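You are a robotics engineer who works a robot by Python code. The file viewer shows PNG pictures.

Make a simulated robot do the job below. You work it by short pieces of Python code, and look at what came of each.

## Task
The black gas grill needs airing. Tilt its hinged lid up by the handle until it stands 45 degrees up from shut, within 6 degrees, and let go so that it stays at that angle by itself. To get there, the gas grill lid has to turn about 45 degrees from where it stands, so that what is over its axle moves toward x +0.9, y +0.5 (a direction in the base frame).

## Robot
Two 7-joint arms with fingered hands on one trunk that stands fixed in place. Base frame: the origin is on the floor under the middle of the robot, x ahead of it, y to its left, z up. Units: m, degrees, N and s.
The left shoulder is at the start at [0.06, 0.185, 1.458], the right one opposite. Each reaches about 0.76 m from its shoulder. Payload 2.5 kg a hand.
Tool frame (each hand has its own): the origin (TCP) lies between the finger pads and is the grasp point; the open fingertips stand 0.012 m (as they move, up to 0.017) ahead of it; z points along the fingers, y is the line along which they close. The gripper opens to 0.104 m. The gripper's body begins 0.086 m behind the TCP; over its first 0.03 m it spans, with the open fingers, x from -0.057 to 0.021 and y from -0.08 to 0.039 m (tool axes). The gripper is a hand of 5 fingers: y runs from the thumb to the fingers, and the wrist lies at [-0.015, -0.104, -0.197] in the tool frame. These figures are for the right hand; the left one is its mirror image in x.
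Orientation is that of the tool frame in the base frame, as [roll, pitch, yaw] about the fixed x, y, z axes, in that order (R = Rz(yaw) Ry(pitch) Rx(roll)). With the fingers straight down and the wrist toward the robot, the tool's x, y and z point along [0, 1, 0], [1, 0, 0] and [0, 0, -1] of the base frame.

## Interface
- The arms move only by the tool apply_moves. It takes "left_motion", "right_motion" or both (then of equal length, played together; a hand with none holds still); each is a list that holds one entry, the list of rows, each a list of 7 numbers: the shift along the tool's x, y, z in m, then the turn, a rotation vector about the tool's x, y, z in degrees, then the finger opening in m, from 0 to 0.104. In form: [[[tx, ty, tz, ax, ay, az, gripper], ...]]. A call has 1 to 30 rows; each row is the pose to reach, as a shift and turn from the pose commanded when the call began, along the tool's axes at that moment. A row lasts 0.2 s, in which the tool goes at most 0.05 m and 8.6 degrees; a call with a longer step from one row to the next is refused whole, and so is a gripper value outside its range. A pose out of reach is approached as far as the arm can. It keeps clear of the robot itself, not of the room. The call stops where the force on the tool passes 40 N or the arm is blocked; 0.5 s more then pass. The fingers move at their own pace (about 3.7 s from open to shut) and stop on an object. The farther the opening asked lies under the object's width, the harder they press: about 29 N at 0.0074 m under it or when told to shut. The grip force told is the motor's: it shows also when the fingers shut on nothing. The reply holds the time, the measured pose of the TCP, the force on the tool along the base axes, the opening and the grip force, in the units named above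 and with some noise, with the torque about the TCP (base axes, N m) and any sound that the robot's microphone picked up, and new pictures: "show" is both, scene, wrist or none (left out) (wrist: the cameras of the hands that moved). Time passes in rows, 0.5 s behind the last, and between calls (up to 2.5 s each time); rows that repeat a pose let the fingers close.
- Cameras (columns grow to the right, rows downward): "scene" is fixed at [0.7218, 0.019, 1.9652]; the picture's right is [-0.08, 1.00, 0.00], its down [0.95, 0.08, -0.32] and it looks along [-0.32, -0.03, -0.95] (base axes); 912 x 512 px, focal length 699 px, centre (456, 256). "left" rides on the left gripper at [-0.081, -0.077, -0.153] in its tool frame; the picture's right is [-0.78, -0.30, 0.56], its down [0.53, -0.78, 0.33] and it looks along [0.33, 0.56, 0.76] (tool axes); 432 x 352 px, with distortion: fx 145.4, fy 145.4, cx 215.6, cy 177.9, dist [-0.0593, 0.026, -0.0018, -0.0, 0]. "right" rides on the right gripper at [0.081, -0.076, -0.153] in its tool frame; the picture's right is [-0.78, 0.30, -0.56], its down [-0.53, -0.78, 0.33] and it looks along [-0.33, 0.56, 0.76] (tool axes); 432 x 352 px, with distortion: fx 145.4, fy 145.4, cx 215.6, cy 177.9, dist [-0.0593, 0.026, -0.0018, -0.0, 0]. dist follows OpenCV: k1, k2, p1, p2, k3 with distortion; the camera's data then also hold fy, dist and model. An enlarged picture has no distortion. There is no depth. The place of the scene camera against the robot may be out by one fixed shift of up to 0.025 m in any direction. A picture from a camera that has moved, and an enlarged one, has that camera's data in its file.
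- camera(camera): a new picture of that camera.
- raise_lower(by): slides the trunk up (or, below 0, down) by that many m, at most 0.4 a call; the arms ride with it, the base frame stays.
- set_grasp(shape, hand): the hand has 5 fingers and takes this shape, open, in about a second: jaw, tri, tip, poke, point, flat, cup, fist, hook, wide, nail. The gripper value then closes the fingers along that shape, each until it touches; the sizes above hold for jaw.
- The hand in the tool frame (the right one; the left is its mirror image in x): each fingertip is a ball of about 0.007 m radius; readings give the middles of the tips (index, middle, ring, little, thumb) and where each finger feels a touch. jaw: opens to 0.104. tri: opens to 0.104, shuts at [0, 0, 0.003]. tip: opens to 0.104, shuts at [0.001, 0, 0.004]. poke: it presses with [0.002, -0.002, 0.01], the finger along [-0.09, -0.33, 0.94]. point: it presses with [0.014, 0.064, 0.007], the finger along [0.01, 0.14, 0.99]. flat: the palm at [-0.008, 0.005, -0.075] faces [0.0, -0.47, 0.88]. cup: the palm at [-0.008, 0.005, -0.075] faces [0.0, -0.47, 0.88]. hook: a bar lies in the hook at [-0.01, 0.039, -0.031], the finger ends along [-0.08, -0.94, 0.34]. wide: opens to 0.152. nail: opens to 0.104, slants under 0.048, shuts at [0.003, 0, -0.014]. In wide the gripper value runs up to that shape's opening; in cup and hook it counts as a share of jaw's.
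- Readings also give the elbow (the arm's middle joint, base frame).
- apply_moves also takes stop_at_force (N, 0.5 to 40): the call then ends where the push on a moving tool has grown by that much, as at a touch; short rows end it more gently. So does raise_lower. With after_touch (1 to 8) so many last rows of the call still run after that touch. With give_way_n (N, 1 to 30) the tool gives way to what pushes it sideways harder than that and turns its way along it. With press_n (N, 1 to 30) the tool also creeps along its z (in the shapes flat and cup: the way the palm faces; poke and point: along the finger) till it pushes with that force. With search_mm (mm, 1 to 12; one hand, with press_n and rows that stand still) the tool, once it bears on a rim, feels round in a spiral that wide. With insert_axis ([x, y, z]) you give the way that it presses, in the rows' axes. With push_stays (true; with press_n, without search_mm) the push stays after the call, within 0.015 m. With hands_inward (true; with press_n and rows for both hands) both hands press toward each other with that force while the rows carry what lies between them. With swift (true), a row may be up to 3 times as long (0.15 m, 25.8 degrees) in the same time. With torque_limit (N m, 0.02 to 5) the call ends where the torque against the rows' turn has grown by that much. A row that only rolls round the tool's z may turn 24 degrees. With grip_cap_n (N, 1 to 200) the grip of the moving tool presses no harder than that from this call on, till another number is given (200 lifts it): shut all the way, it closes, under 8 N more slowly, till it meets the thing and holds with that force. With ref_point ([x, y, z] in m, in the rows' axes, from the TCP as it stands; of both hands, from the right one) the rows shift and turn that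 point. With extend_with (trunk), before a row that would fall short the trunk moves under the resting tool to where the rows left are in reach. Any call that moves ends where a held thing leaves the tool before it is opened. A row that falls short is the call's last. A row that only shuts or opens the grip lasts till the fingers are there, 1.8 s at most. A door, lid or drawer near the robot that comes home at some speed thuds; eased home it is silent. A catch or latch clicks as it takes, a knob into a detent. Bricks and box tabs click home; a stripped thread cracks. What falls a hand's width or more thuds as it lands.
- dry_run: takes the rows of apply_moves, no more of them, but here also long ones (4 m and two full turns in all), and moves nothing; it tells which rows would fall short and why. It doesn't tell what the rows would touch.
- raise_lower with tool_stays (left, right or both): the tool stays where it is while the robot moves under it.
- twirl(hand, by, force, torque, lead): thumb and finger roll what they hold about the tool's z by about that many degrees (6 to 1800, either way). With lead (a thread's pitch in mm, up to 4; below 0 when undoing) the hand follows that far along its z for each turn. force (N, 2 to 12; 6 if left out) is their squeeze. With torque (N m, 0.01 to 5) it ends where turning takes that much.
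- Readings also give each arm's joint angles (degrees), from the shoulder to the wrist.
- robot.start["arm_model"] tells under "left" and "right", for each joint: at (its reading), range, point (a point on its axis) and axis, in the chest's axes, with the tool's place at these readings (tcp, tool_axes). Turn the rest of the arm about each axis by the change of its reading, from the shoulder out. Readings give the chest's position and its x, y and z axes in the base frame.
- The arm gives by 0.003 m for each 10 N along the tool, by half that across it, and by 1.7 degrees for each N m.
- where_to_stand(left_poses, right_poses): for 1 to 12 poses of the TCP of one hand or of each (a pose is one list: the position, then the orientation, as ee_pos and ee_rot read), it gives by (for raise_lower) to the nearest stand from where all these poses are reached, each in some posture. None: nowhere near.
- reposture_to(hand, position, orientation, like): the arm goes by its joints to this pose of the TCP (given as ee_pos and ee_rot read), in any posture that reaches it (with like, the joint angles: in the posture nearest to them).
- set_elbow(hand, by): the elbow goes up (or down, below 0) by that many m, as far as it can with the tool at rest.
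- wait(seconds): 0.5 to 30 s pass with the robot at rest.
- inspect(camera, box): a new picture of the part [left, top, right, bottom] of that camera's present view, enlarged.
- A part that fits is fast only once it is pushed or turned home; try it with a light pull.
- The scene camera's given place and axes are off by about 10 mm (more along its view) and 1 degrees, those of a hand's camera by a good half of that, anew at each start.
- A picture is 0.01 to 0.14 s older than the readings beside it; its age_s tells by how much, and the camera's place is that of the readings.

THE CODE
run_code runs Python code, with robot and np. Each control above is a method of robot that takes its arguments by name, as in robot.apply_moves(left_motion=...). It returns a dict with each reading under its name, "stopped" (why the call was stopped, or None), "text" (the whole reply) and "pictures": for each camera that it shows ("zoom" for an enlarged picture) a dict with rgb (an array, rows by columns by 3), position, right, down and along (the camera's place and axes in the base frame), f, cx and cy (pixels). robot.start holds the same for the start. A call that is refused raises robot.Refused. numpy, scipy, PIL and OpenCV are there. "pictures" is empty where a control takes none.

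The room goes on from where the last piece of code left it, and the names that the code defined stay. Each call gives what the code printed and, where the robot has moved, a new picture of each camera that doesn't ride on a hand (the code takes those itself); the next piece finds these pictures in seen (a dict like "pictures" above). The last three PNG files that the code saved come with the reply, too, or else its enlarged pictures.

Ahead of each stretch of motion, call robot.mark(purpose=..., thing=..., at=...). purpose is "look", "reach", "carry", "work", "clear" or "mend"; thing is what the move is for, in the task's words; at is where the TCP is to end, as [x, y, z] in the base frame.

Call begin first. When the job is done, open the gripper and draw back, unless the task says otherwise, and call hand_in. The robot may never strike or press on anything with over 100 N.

Request:
begin()

```text
The code runs in /workdir/runs/start0.
t: 0.0
left_ee_pos: [0.3916, 0.2296, 1.4506]
left_ee_rot: [-180.0, -0.1, 90.1]
left_wrist_force: [-0.4, -0.9, -0.5]
left_moment: [0.02, 0.01, -0.01]
left_width: 0.1037
left_gripper_force: 0.0
left_shape: jaw
left_fingertips: [[-0.0063, 0.0586, 0.0033], [0.0107, 0.0594, 0.0036], [0.0285, 0.0599, -0.0004], [0.0422, 0.057, -0.0185], [-0.0001, -0.0582, 0.0021]]
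left_joint angles: [-12.5, 117.1, 45.2, 119.4, 101.6, -75.3, 48.1]
left_elbow: [0.1042, 0.4164, 1.5868]
right_ee_pos: [0.4915, -0.2181, 1.3979]
right_ee_rot: [180.0, 0.0, 90.0]
right_wrist_force: [-0.1, -0.9, 0.5]
right_moment: [0.01, -0.01, 0.0]
right_width: 0.1035
right_gripper_force: 0.0
right_shape: jaw
right_fingertips: [[0.0056, 0.0575, 0.0036], [-0.0116, 0.0583, 0.0041], [-0.0273, 0.0594, -0.0009], [-0.0423, 0.0568, -0.0187], [-0.0004, -0.0596, 0.0019]]
right_joint angles: [80.6, 51.0, -47.0, 104.2, -115.7, 99.6, -139.8]
right_elbow: [0.2403, -0.3865, 1.4415]
trunk travel left (down, up): [-0.853, 0.087]
chest position: [-0.0004, -0.0008, 1.4567]
chest axes: [[1.0, 0.0, 0.0], [0.0, 1.0, 0.0], [0.0, 0.0, 1.0]]
at 0 s; pictures: scene
```

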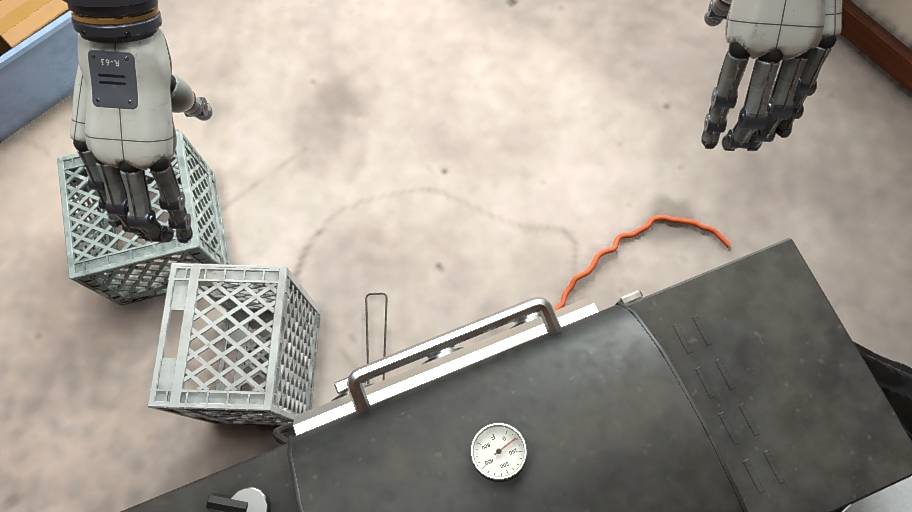

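```python
from PIL import Image
import json
print(robot.start.keys())
print(robot.start['arm_model'])
P0={}
for c in ['scene','left','right']:
    r=robot.camera(camera=c)
    p=r['pictures'][c]
    P0[c]=p
    print(c,{k:v for k,v in p.items() if k!='rgb'})
    im=Image.fromarray(p['rgb'])
    if c!='scene': im=im.resize((im.width*3,im.height*3),Image.LANCZOS)
    else: im=im.resize((im.width*2,im.height*2),Image.LANCZOS)
    im.save(f'{c}0.png')
```

```text
dict_keys(['stopped', 'text', 't', 'left_ee_pos', 'left_ee_rot', 'left_wrist_force', 'left_moment', 'left_width', 'left_gripper_force', 'left_shape', 'left_fingertips', 'left_joint angles', 'left_elbow', 'right_ee_pos', 'right_ee_rot', 'right_wrist_force', 'right_moment', 'right_width', 'right_gripper_force', 'right_shape', 'right_fingertips', 'right_joint angles', 'right_elbow', 'trunk travel left (down, up)', 'chest position', 'chest axes', 'pictures', 'arm_model'])
{'left': {'at': [-12.5, 117.05, 45.2, 119.44, 101.63, -75.27, 48.09], 'range': [[-66.0, 170.0], [-23.0, 147.0], [-147.0, 147.0], [2.0, 144.0], [-164.0, 164.0], [-115.0, 115.0], [-172.0, 172.0]], 'point': [[0.06, 0.1262, 0.0], [0.06, 0.185, 0.0], [0.0679, 0.2571, 0.036], [0.103, 0.419, 0.1292], [0.1686, 0.3715, 0.157], [0.287, 0.2445, 0.1899], [0.3201, 0.2445, 0.146]], 'axis': [[0.0, -1.0, 0.0], [0.9763, 0.0, -0.2164], [-0.0984, -0.8906, -0.444], [0.557, 0.3205, -0.7662], [-0.6698, 0.7187, -0.1864], [-0.5932, -0.669, -0.4479], [-0.6022, -0.0005, 0.7984]], 'slides': [False, False, False, False, False, False, False], 'tcp': [0.3916, 0.2295, -0.0073], 'tool_axes': [[-0.0014, 1.0, -0.0004], [1.0, 0.0014, 0.0005], [0.0005, -0.0004, -1.0]]}, 'right': {'at': [80.58, 51.05, -47.03, 104.17, -115.66, 99.64, -139.78], 'range': [[-66.0, 170.0], [-23.0, 147.0], [-147.0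, 147.0], [2.0, 144.0], [-164.0, 164.0], [-115.0, 115.0], [-172.0, 172.0]], 'point': [[0.06, -0.1262, 0.0], [0.06, -0.185, 0.0], [0.1102, -0.248, -0.0083], [0.2409, -0.3858, -0.0162], [0.2979, -0.3457, 0.0334], [0.3864, -0.2331, 0.1372], [0.4195, -0.2331, 0.0933]], 'axis': [[0.0, -1.0, 0.0], [-0.1637, 0.0, -0.9865], [0.6202, -0.7776, -0.1029], [-0.4031, -0.4285, 0.8087], [0.5007, 0.6364, 0.5868], [-0.516, 0.7637, -0.388], [0.6014, 0.0005, -0.7989]], 'slides': [False, False, False, False, False, False, False], 'tcp': [0.4907, -0.218, -0.0601], 'tool_axes': [[-0.0002, 1.0, 0.0004], [1.0, 0.0002, -0.0005], [-0.0005, 0.0004, -1.0]]}}
scene {'position': array([0.7218, 0.019 , 1.9652]), 'right': array([-0.0809,  0.9967,  0.    ]), 'down': array([ 0.9455,  0.0768, -0.3165]), 'along': array([-0.3155, -0.0256, -0.9486]), 'f': 698.7, 'cx': 456.0, 'cy': 256.0, 'age_s': 0.028}
left {'position': array([0.3149, 0.1481, 1.6035]), 'right': array([-0.2947, -0.7776, -0.5556]), 'down': array([-0.7783,  0.5326, -0.3325]), 'along': array([ 0.5543,  0.3345, -0.7621]), 'f': 145.4, 'cx': 215.6, 'cy': 177.9, 'fy': 145.4, 'dist': array([-0.0593,  0.026 , -0.0018, -0.    ,  0.    ]), 'model': 'radial', 'age_s': 0.047}
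right {'position': array([ 0.4139, -0.1365,  1.549 ]), 'right': array([ 0.2968, -0.7761,  0.5565]), 'down': array([-0.7767, -0.5352, -0.3321]), 'along': array([ 0.5556, -0.3337, -0.7616]), 'f': 145.4, 'cx': 215.6, 'cy': 177.9, 'fy': 145.4, 'dist': array([-0.0593,  0.026 , -0.0018, -0.    ,  0.    ]), 'model': 'radial', 'age_s': 0.016}
at 0 s; pictures: scene0.png, left0.png, right0.png
```

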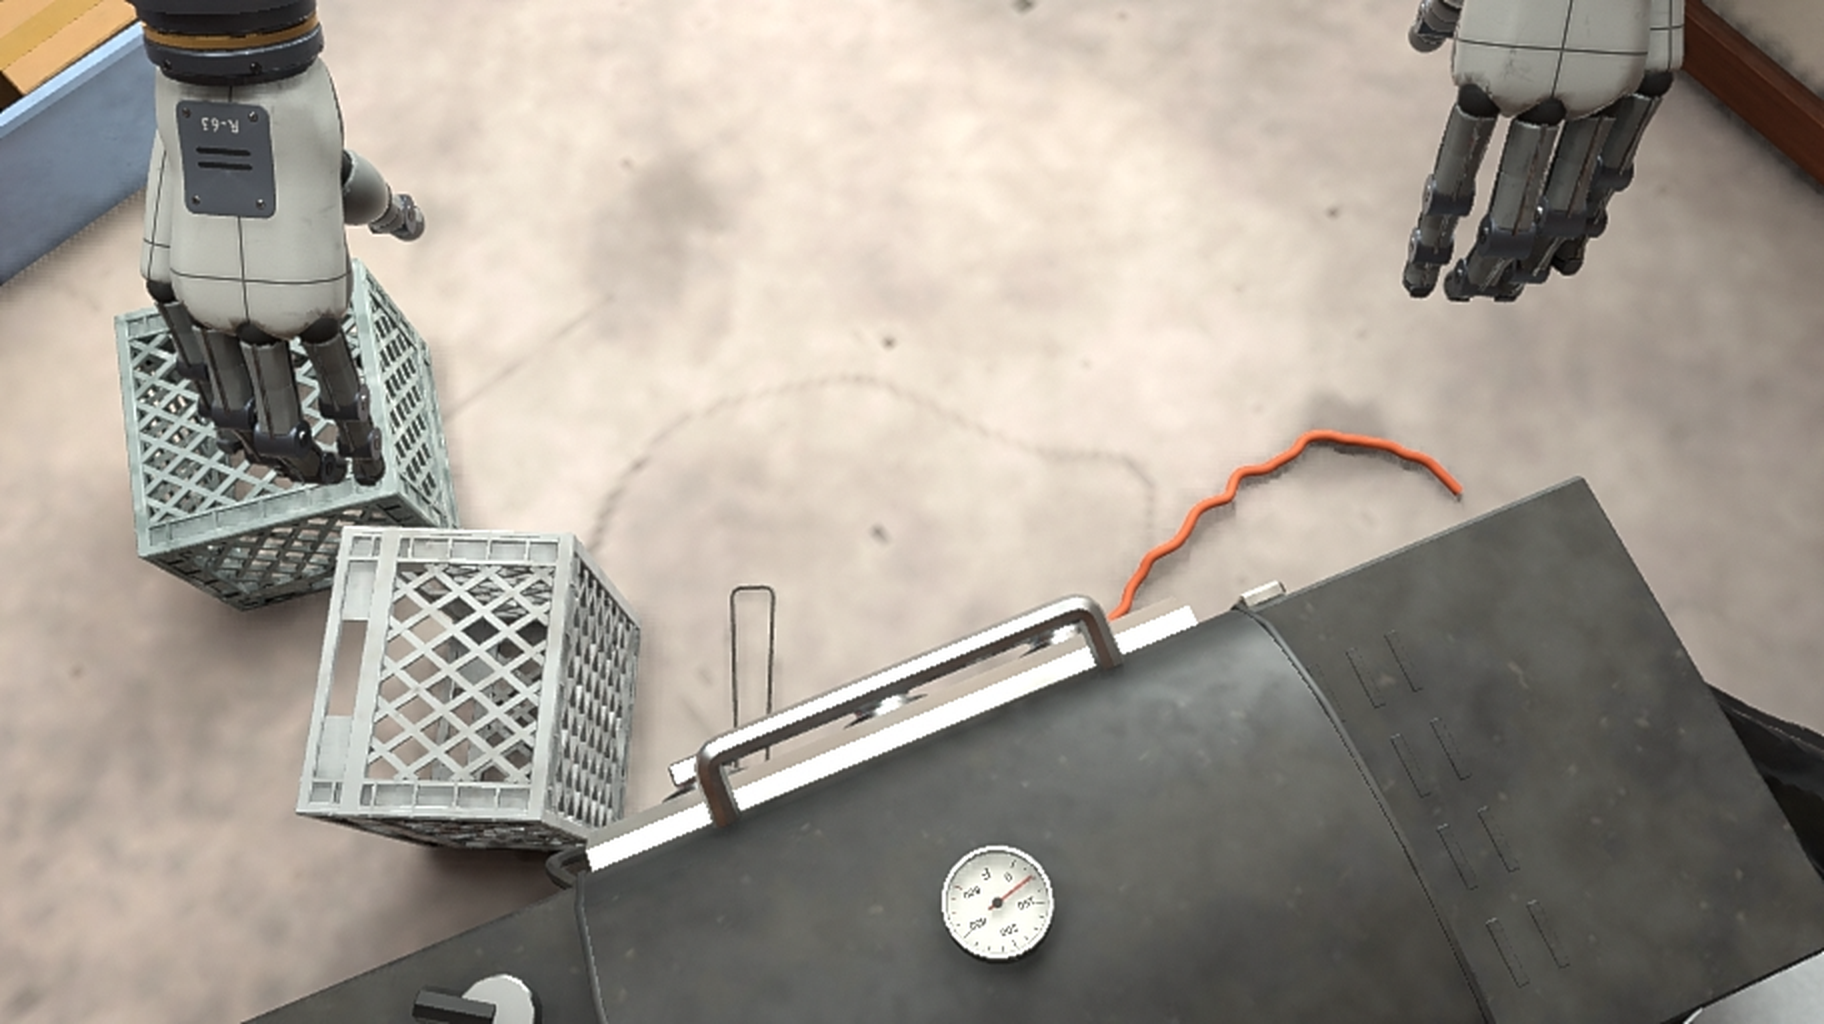

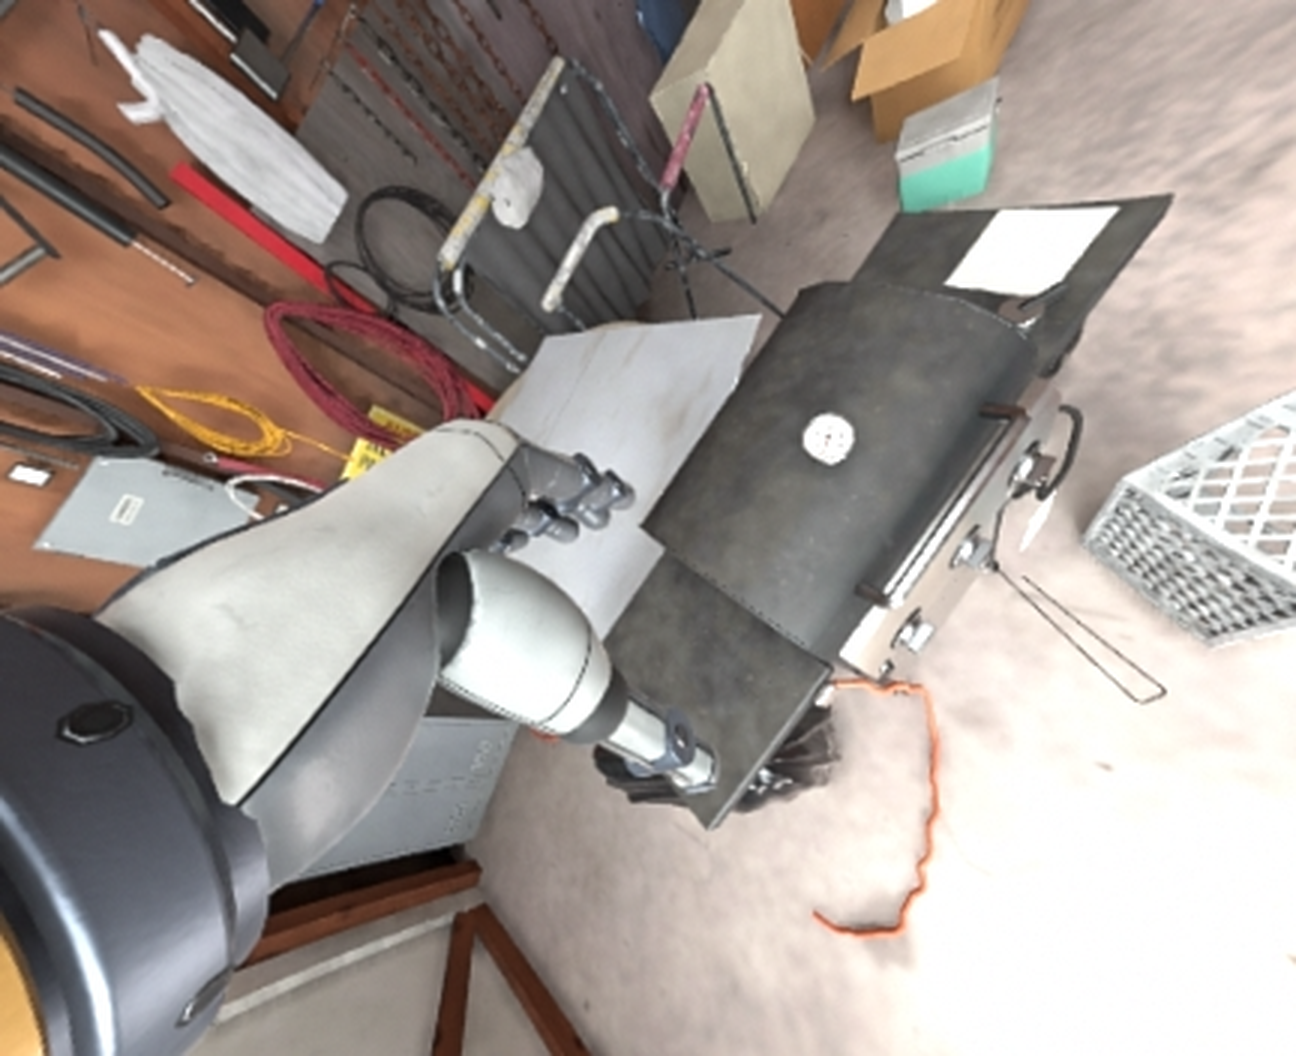

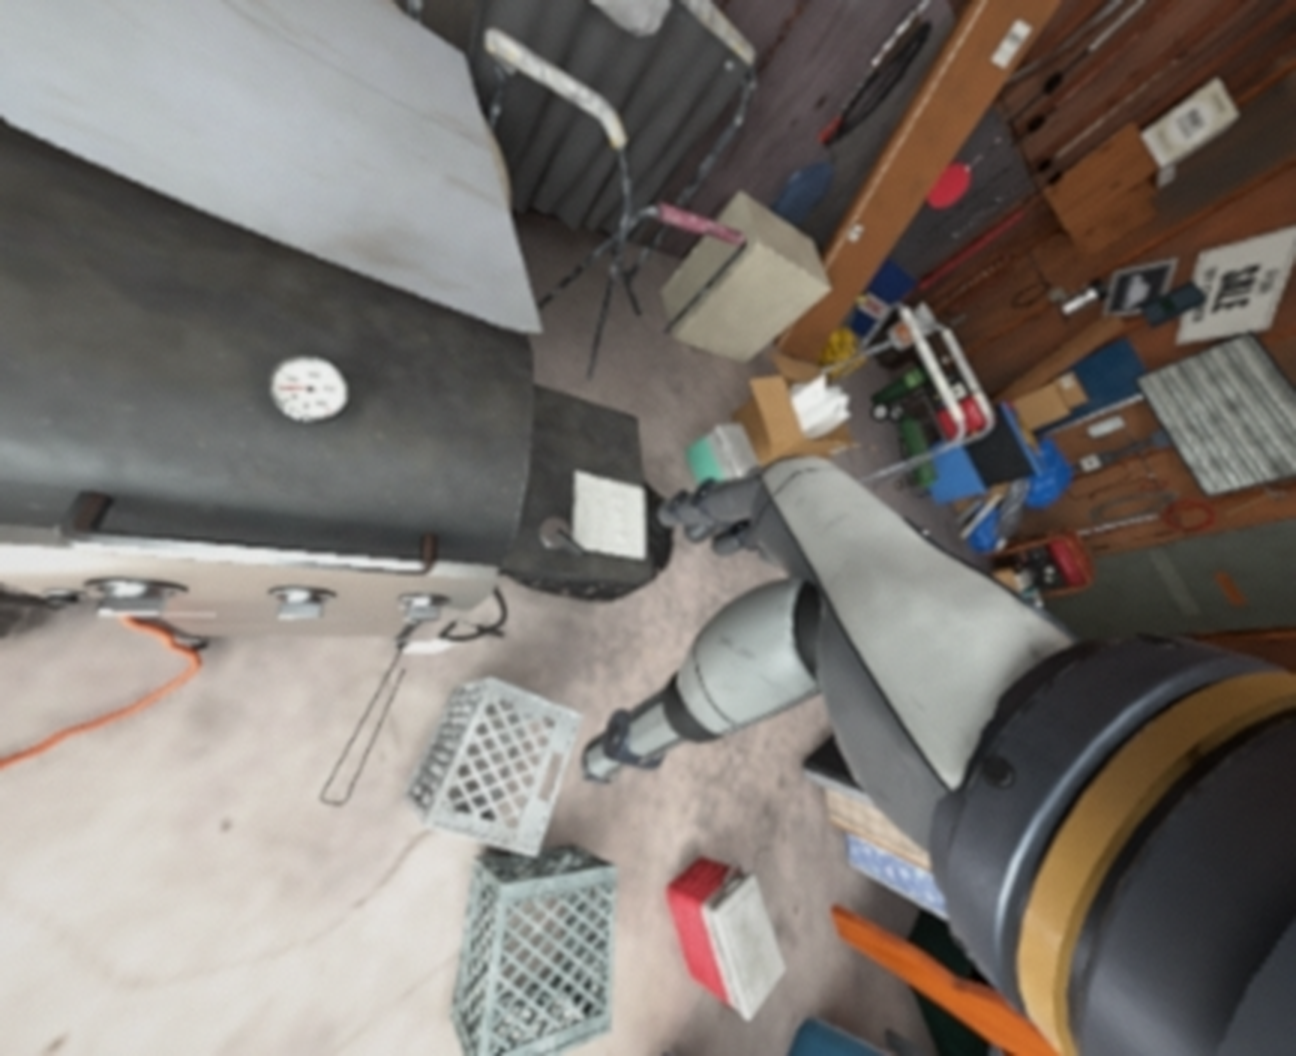

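```python
import cv2
from scipy.spatial.transform import Rotation as Rot
def ray(p,u,v):
    if 'dist' in p and p.get('dist') is not None:
        K=np.array([[p['f'],0,p['cx']],[0,p.get('fy',p['f']),p['cy']],[0,0,1]])
        x,y=cv2.undistortPointsIter(np.array([[[u,v]]],float),K,np.array(p['dist'],float),None,None,(3,100,1e-9))[0,0]
    else:
        x,y=(u-p['cx'])/p['f'],(v-p['cy'])/p['f']
    d=x*np.array(p['right'])+y*np.array(p['down'])+np.array(p['along'])
    return np.array(p['position']),d/np.linalg.norm(d)
def proj(p,X):
    d=np.array(X)-p['position']
    c=np.array([d@p['right'],d@p['down'],d@p['along']])
    if 'dist' in p and p.get('dist') is not None:
        K=np.array([[p['f'],0,p['cx']],[0,p.get('fy',p['f']),p['cy']],[0,0,1]])
        return cv2.projectPoints(c.reshape(1,1,3),np.zeros(3),np.zeros(3),K,np.array(p['dist'],float))[0].ravel()
    return np.array([p['cx']+p['f']*c[0]/c[2],p['cy']+p['f']*c[1]/c[2]])
def tri(rays):
    A=np.zeros((3,3));b=np.zeros(3)
    for o,d in rays:
        M=np.eye(3)-np.outer(d,d);A+=M;b+=M@o
    X=np.linalg.solve(A,b)
    return X,[round(float(np.linalg.norm(np.cross(X-o,d))),4) for o,d in rays]
Z={}
for n,c,b in [('s','scene',[270,260,670,512]),('l','left',[195,60,395,280]),('r','right',[0,30,240,230])]:
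    r=robot.inspect(camera=c,box=b)
    p=r['pictures']['zoom'];Z[n]=p
    print(n,p['rgb'].shape,{k:v for k,v in p.items() if k!='rgb'})
    Image.fromarray(p['rgb']).save(f'z{n}.png')
```

```text
s (512, 912, 3) {'position': array([0.7218, 0.019 , 1.9652]), 'right': array([-0.0809,  0.9967,  0.    ]), 'down': array([ 0.9455,  0.0768, -0.3165]), 'along': array([-0.3155, -0.0256, -0.9486]), 'f': 1419.7, 'cx': 427.6, 'cy': -8.1, 'age_s': 0.028}
l (349, 432, 3) {'position': array([0.3149, 0.1481, 1.6035]), 'right': array([-0.2947, -0.7776, -0.5556]), 'down': array([-0.7783,  0.5326, -0.3325]), 'along': array([ 0.5543,  0.3345, -0.7621]), 'f': 223.5, 'cx': 90.3, 'cy': 186.4, 'age_s': 0.047}
r (349, 432, 3) {'position': array([ 0.4139, -0.1365,  1.549 ]), 'right': array([ 0.2968, -0.7761,  0.5565]), 'down': array([-0.7767, -0.5352, -0.3321]), 'along': array([ 0.5556, -0.3337, -0.7616]), 'f': 246.7, 'cx': 377.3, 'cy': 258.1, 'age_s': 0.016}
at 0 s; pictures: zs.png, zl.png, zr.png
```

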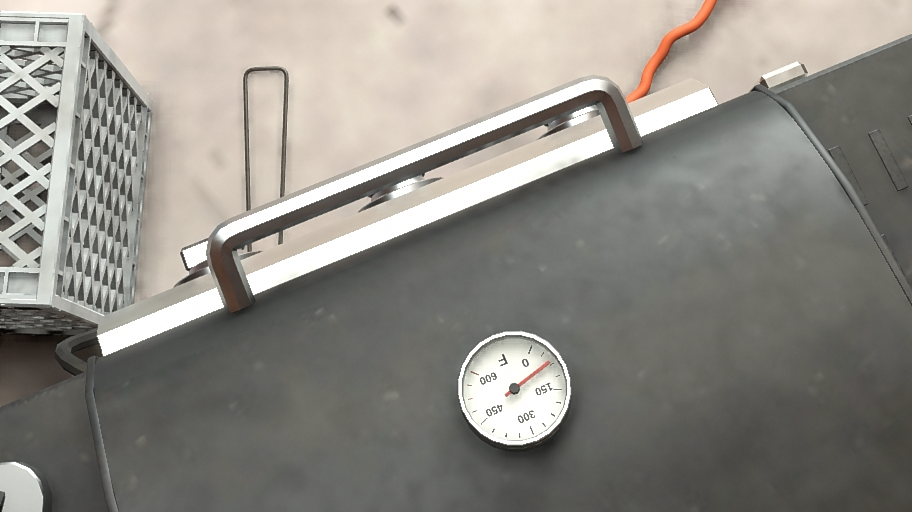

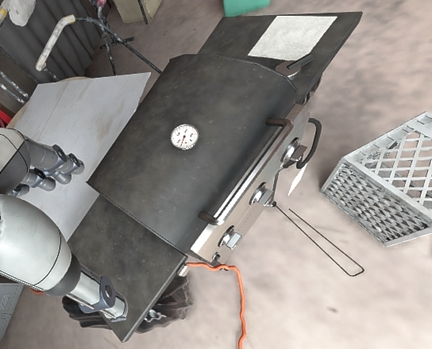

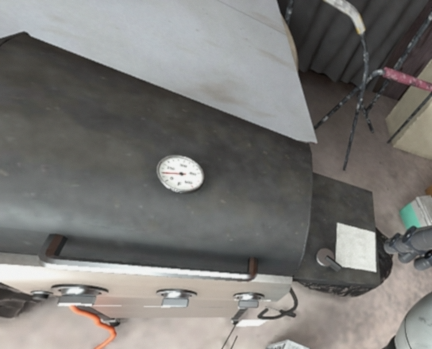

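```python
pts={'thermo':{'s':(514,388),'l':(184.5,137),'r':(180.5,174)},
'postL':{'s':(629,147),'l':(200,214.5),'r':(58,238)},
'postR':{'s':(239,305),'l':(267,121),'r':(253,259)},
'cornL':{'s':(604,88),'l':(217,221),'r':(45,259)},
'cornR':{'s':(217,240),'l':(289,124),'r':(251,277)}}
X={}
for k,v in pts.items():
    X[k],e=tri([ray(Z[c],*uv) for c,uv in v.items()])
    print(k,X[k].round(4),e, tri([ray(Z[c],*v[c]) for c in 'lr'])[0].round(4))
def zoom(n,c,b,s=2):
    r=robot.inspect(camera=c,box=b)
    p=r['pictures']['zoom'];Z[n]=p
    im=Image.fromarray(p['rgb']);im=im.resize((im.width*s,im.height*s),Image.LANCZOS);im.save(f'z{n}.png')
    return p
zoom('l2','left',[200,150,310,240],3)
zoom('l3','left',[255,75,365,165],3)
zoom('r2','right',[120,95,240,210],3)
```

```text
thermo [0.6744 0.0751 1.0545] [0.0069, 0.007, 0.0033] [0.6838 0.0806 1.0408]
postL [0.5005 0.151  0.9687] [0.0082, 0.0089, 0.0075] [0.5094 0.161  0.9412]
postR [ 0.6312 -0.1087  0.9739] [0.01, 0.0077, 0.0054] [ 0.6384 -0.106   0.9597]
cornL [0.4632 0.1283 0.9879] [0.0071, 0.0073, 0.0076] [0.4692 0.1356 0.9663]
cornR [ 0.5897 -0.128   0.9848] [0.0096, 0.007, 0.0061] [ 0.5948 -0.1253  0.9736]
at 0 s; pictures: zl2.png, zl3.png, zr2.png
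```

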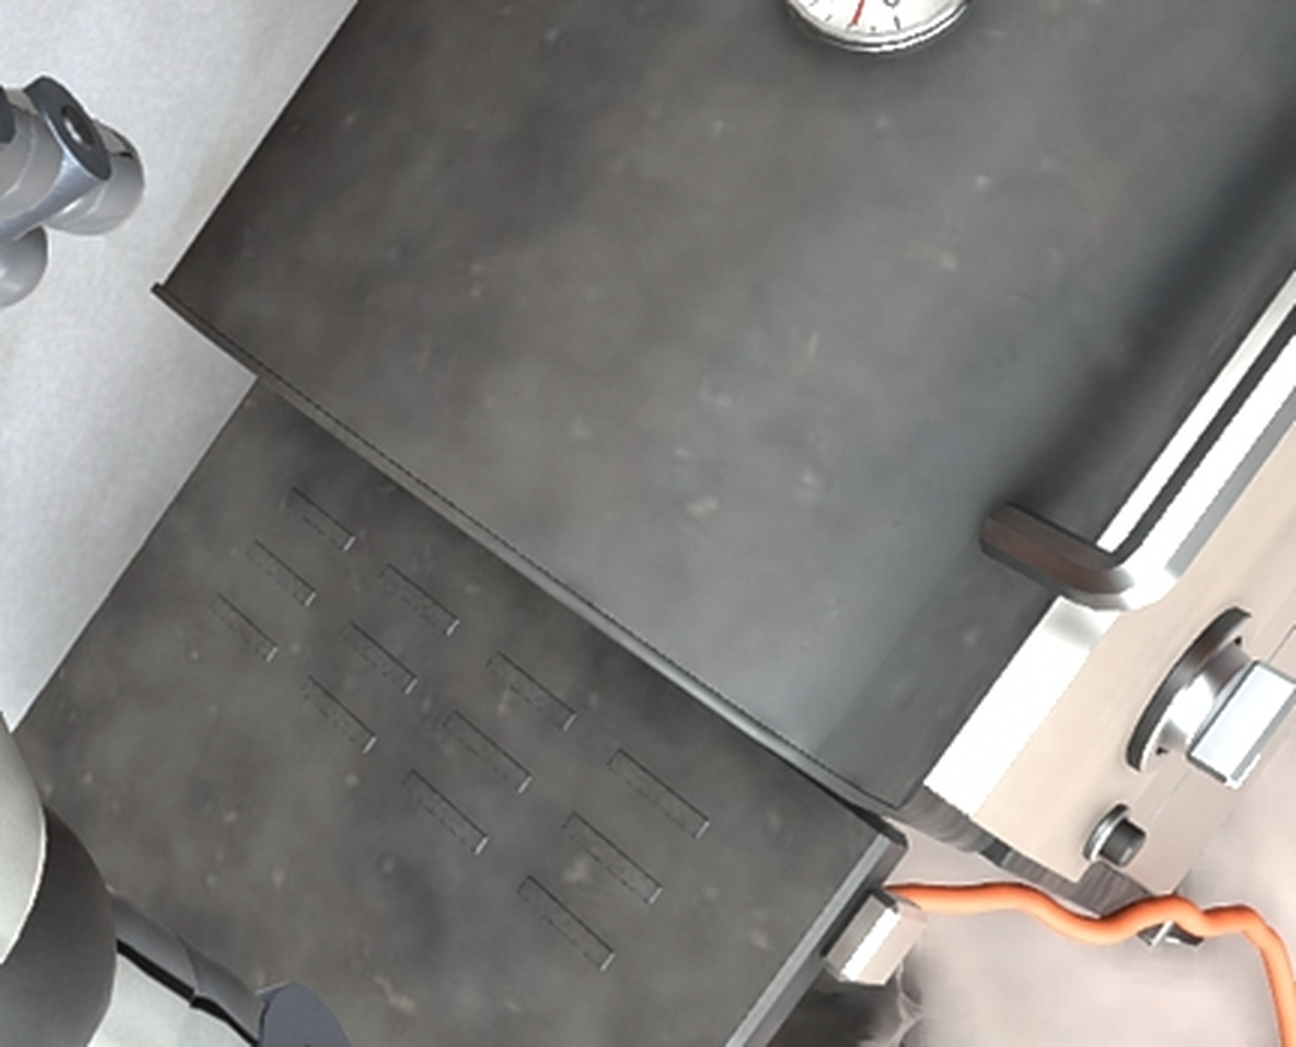

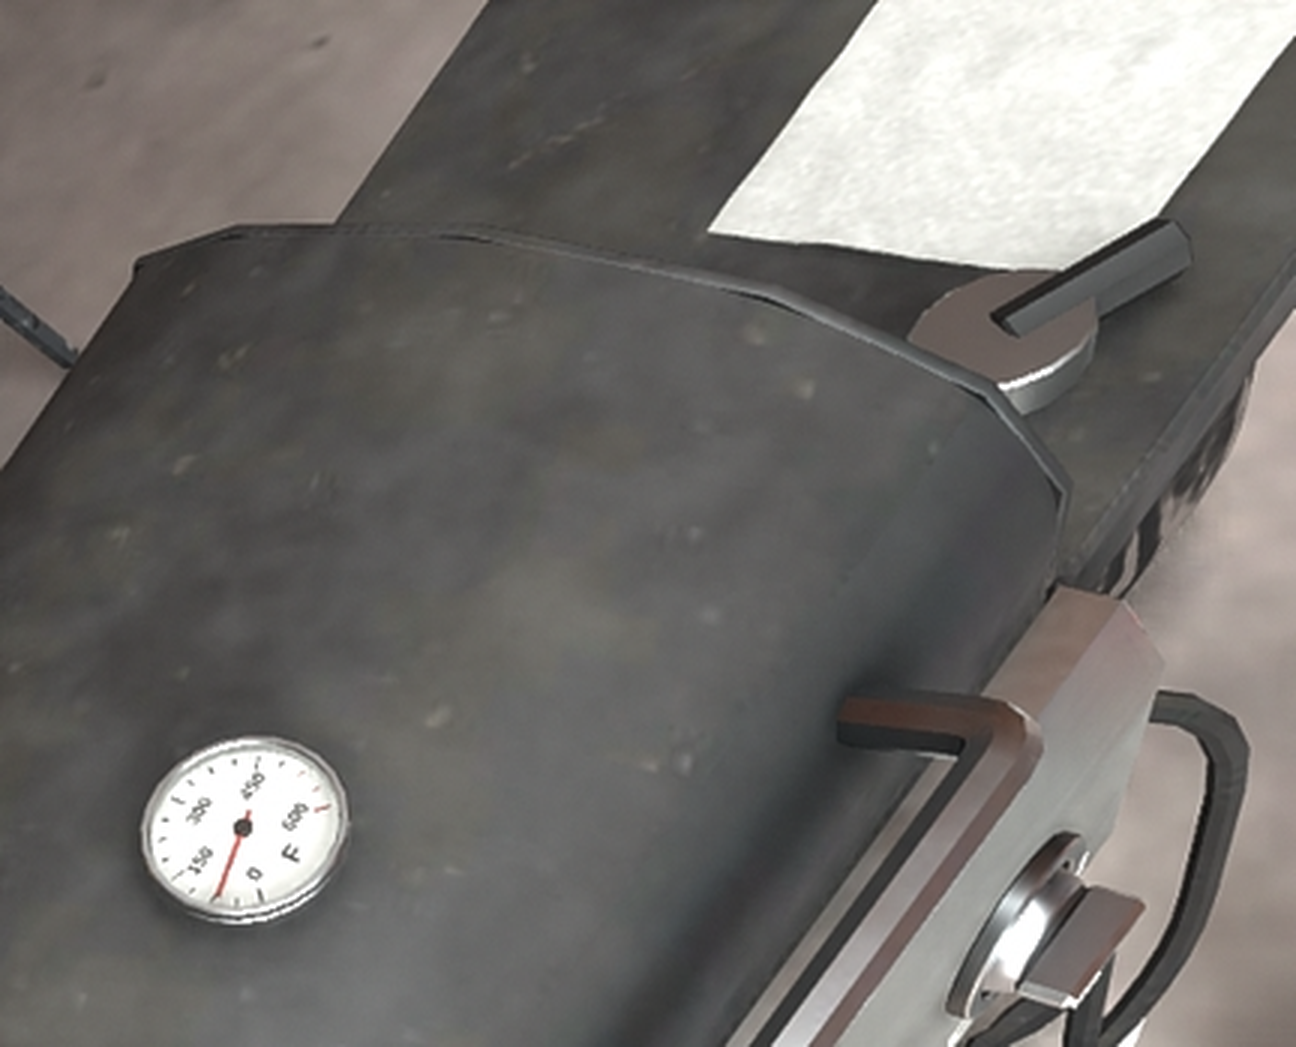

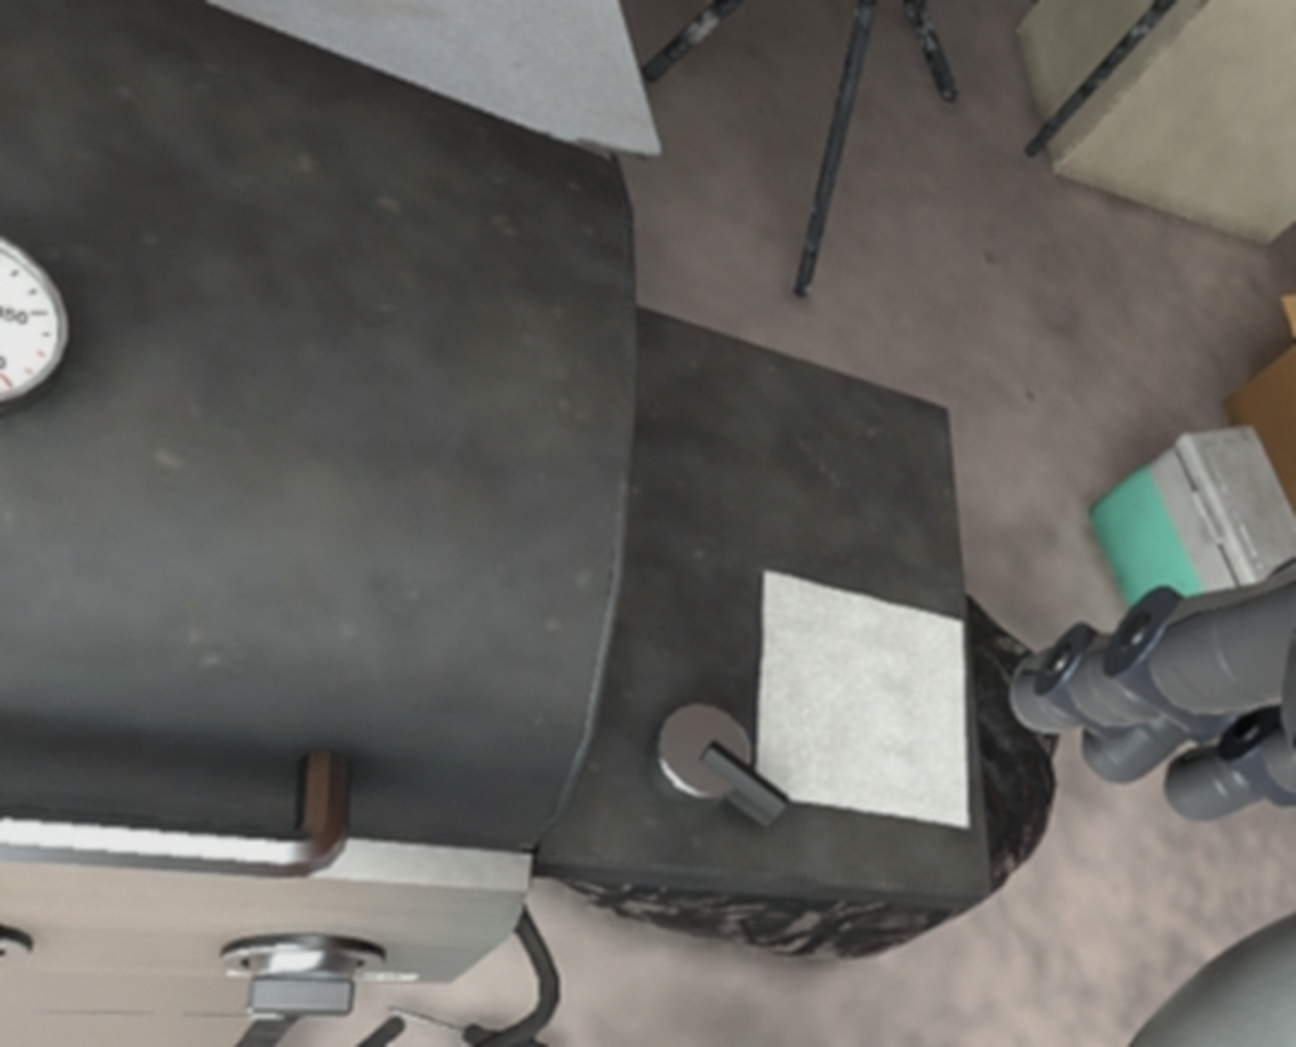

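```python
zoom('r3','right',[0,130,110,230],3)
zoom('r4','right',[0,20,130,150],3)
zoom('l4','left',[225,190,400,330],3)
for n in ['l2','l3','r2','r3','r4','l4']: print(n,Z[n]['f'],Z[n]['cx'],Z[n]['cy'],Z[n]['rgb'].shape)
```

```text
l2 549.5 62.1 107.0 (349, 432, 3)
l3 545.9 -148.7 397.6 (349, 432, 3)
r2 429.8 324.8 251.6 (349, 432, 3)
r3 491.7 765.0 165.8 (349, 432, 3)
r4 379.0 611.1 420.7 (349, 432, 3)
l4 347.3 -21.5 -29.0 (349, 432, 3)
at 0 s; pictures: zr3.png, zr4.png, zl4.png
```

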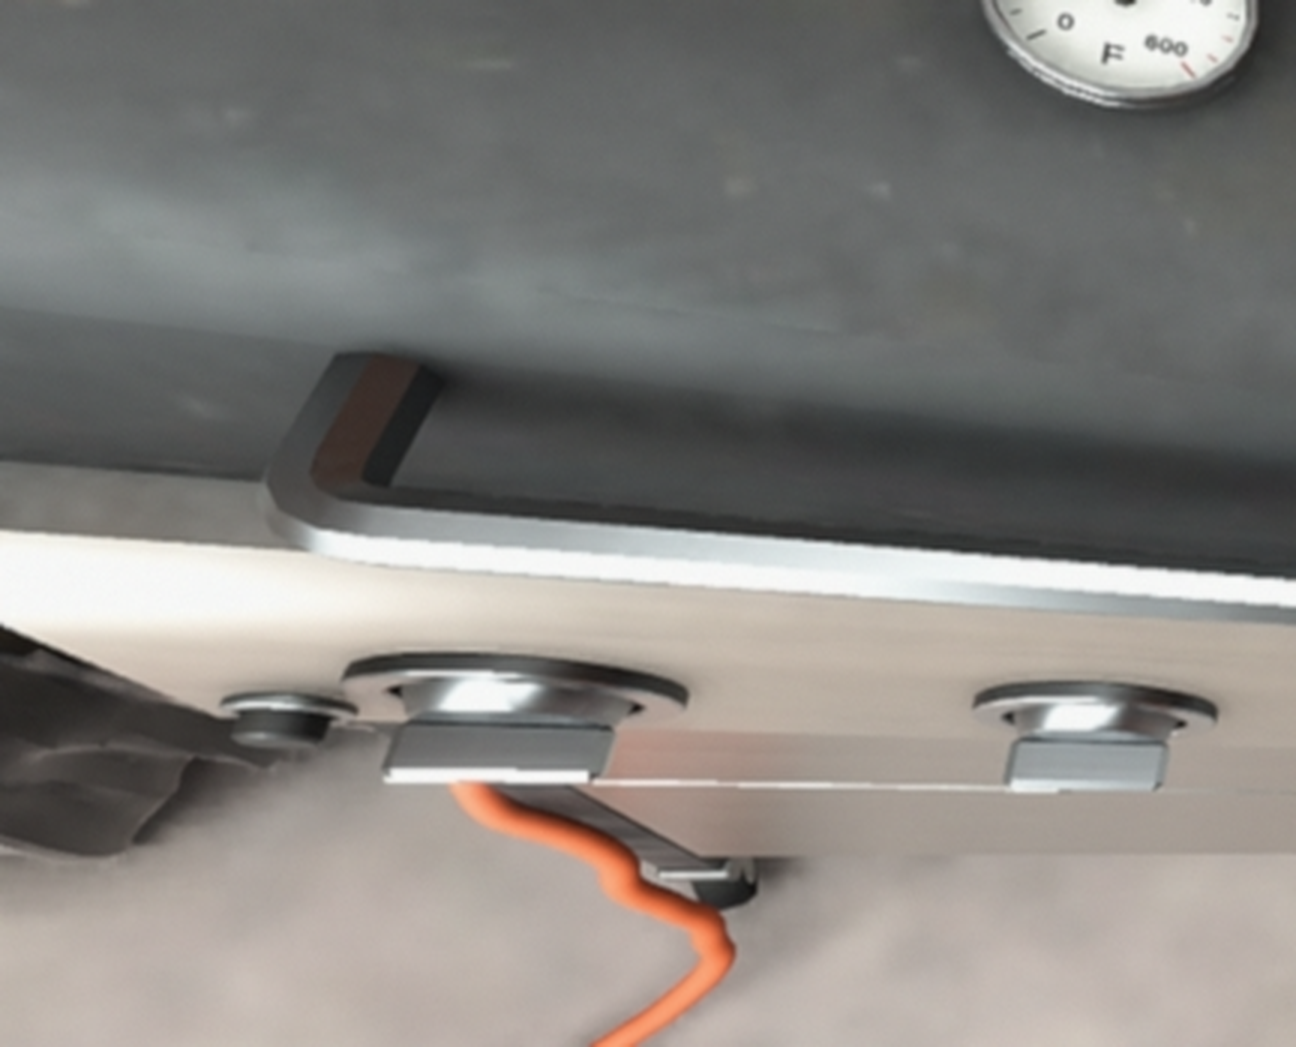

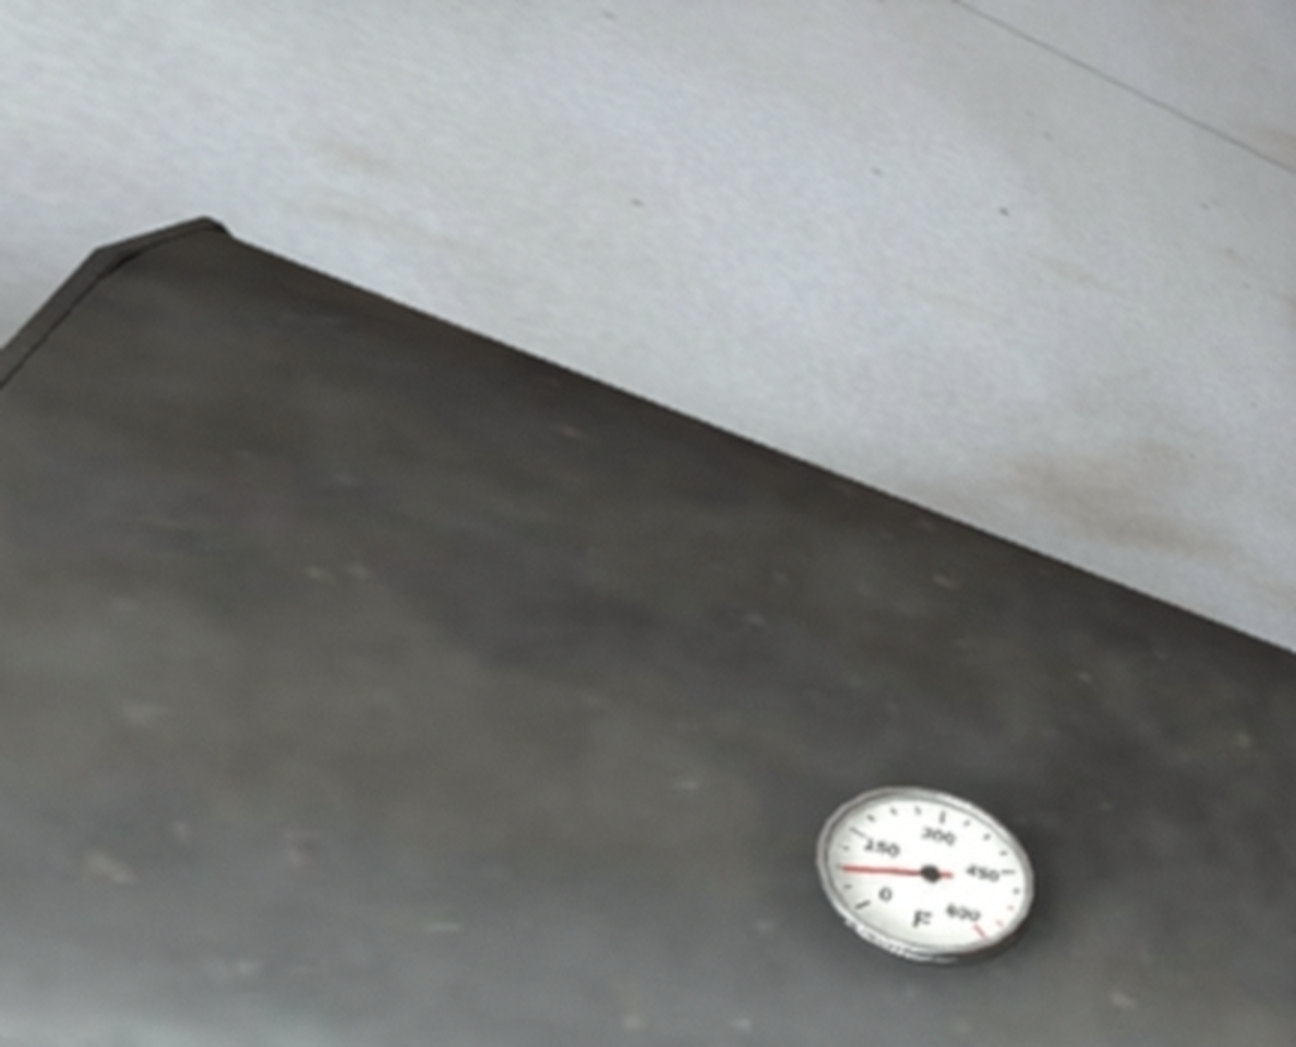

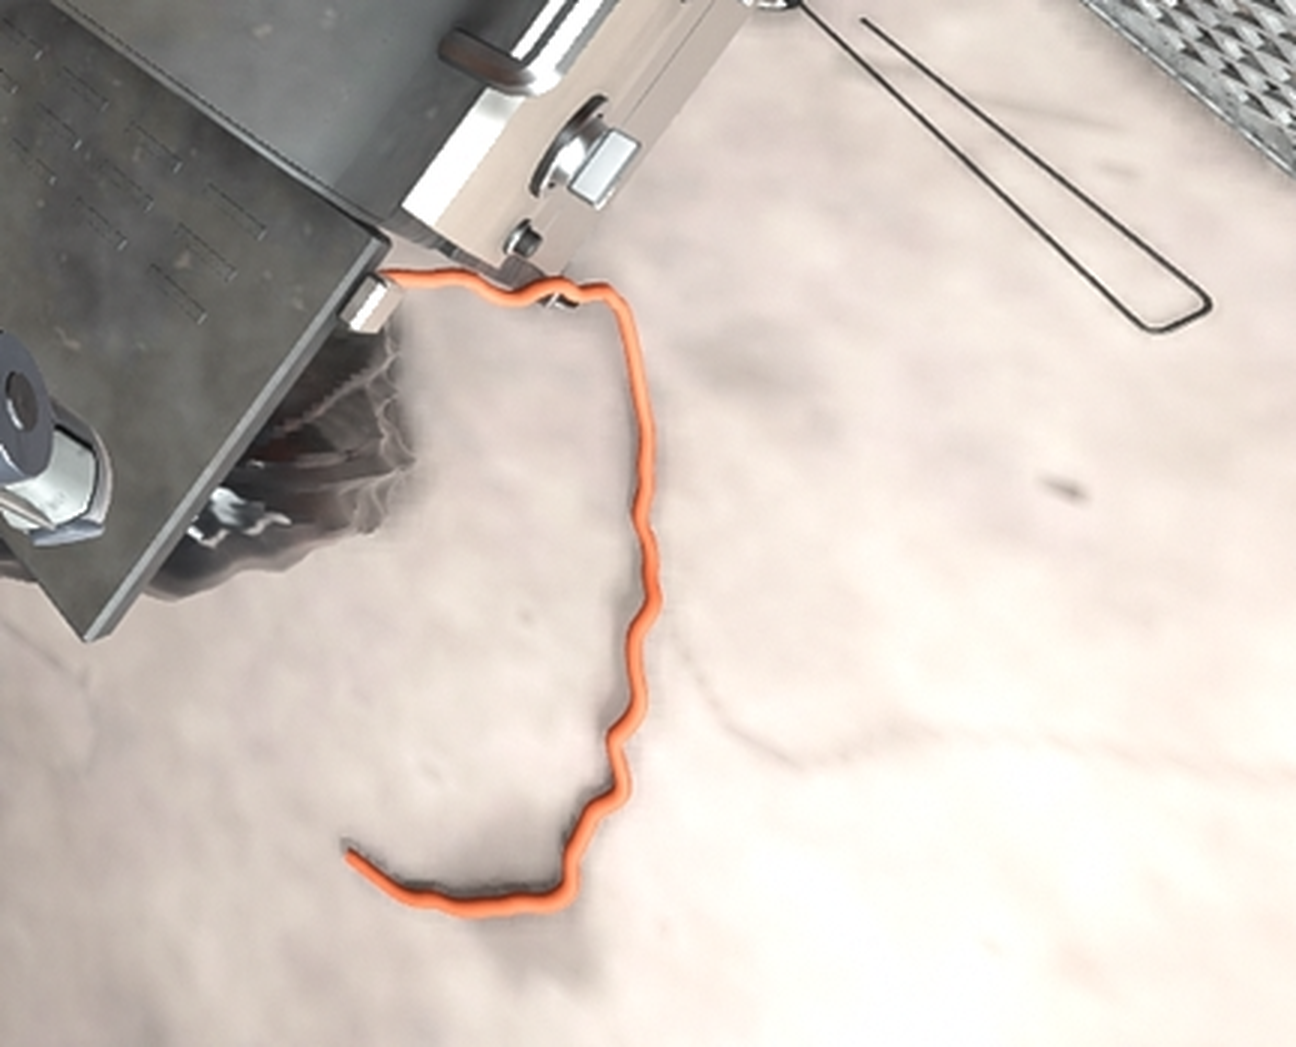

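```python
zoom('s2','scene',[500,200,912,512],2)
zoom('s3','scene',[100,260,500,512],2)
zoom('r5','right',[0,190,200,300],3)
```

```text
at 0 s; pictures: zs2.png, zs3.png, zr5.png
```

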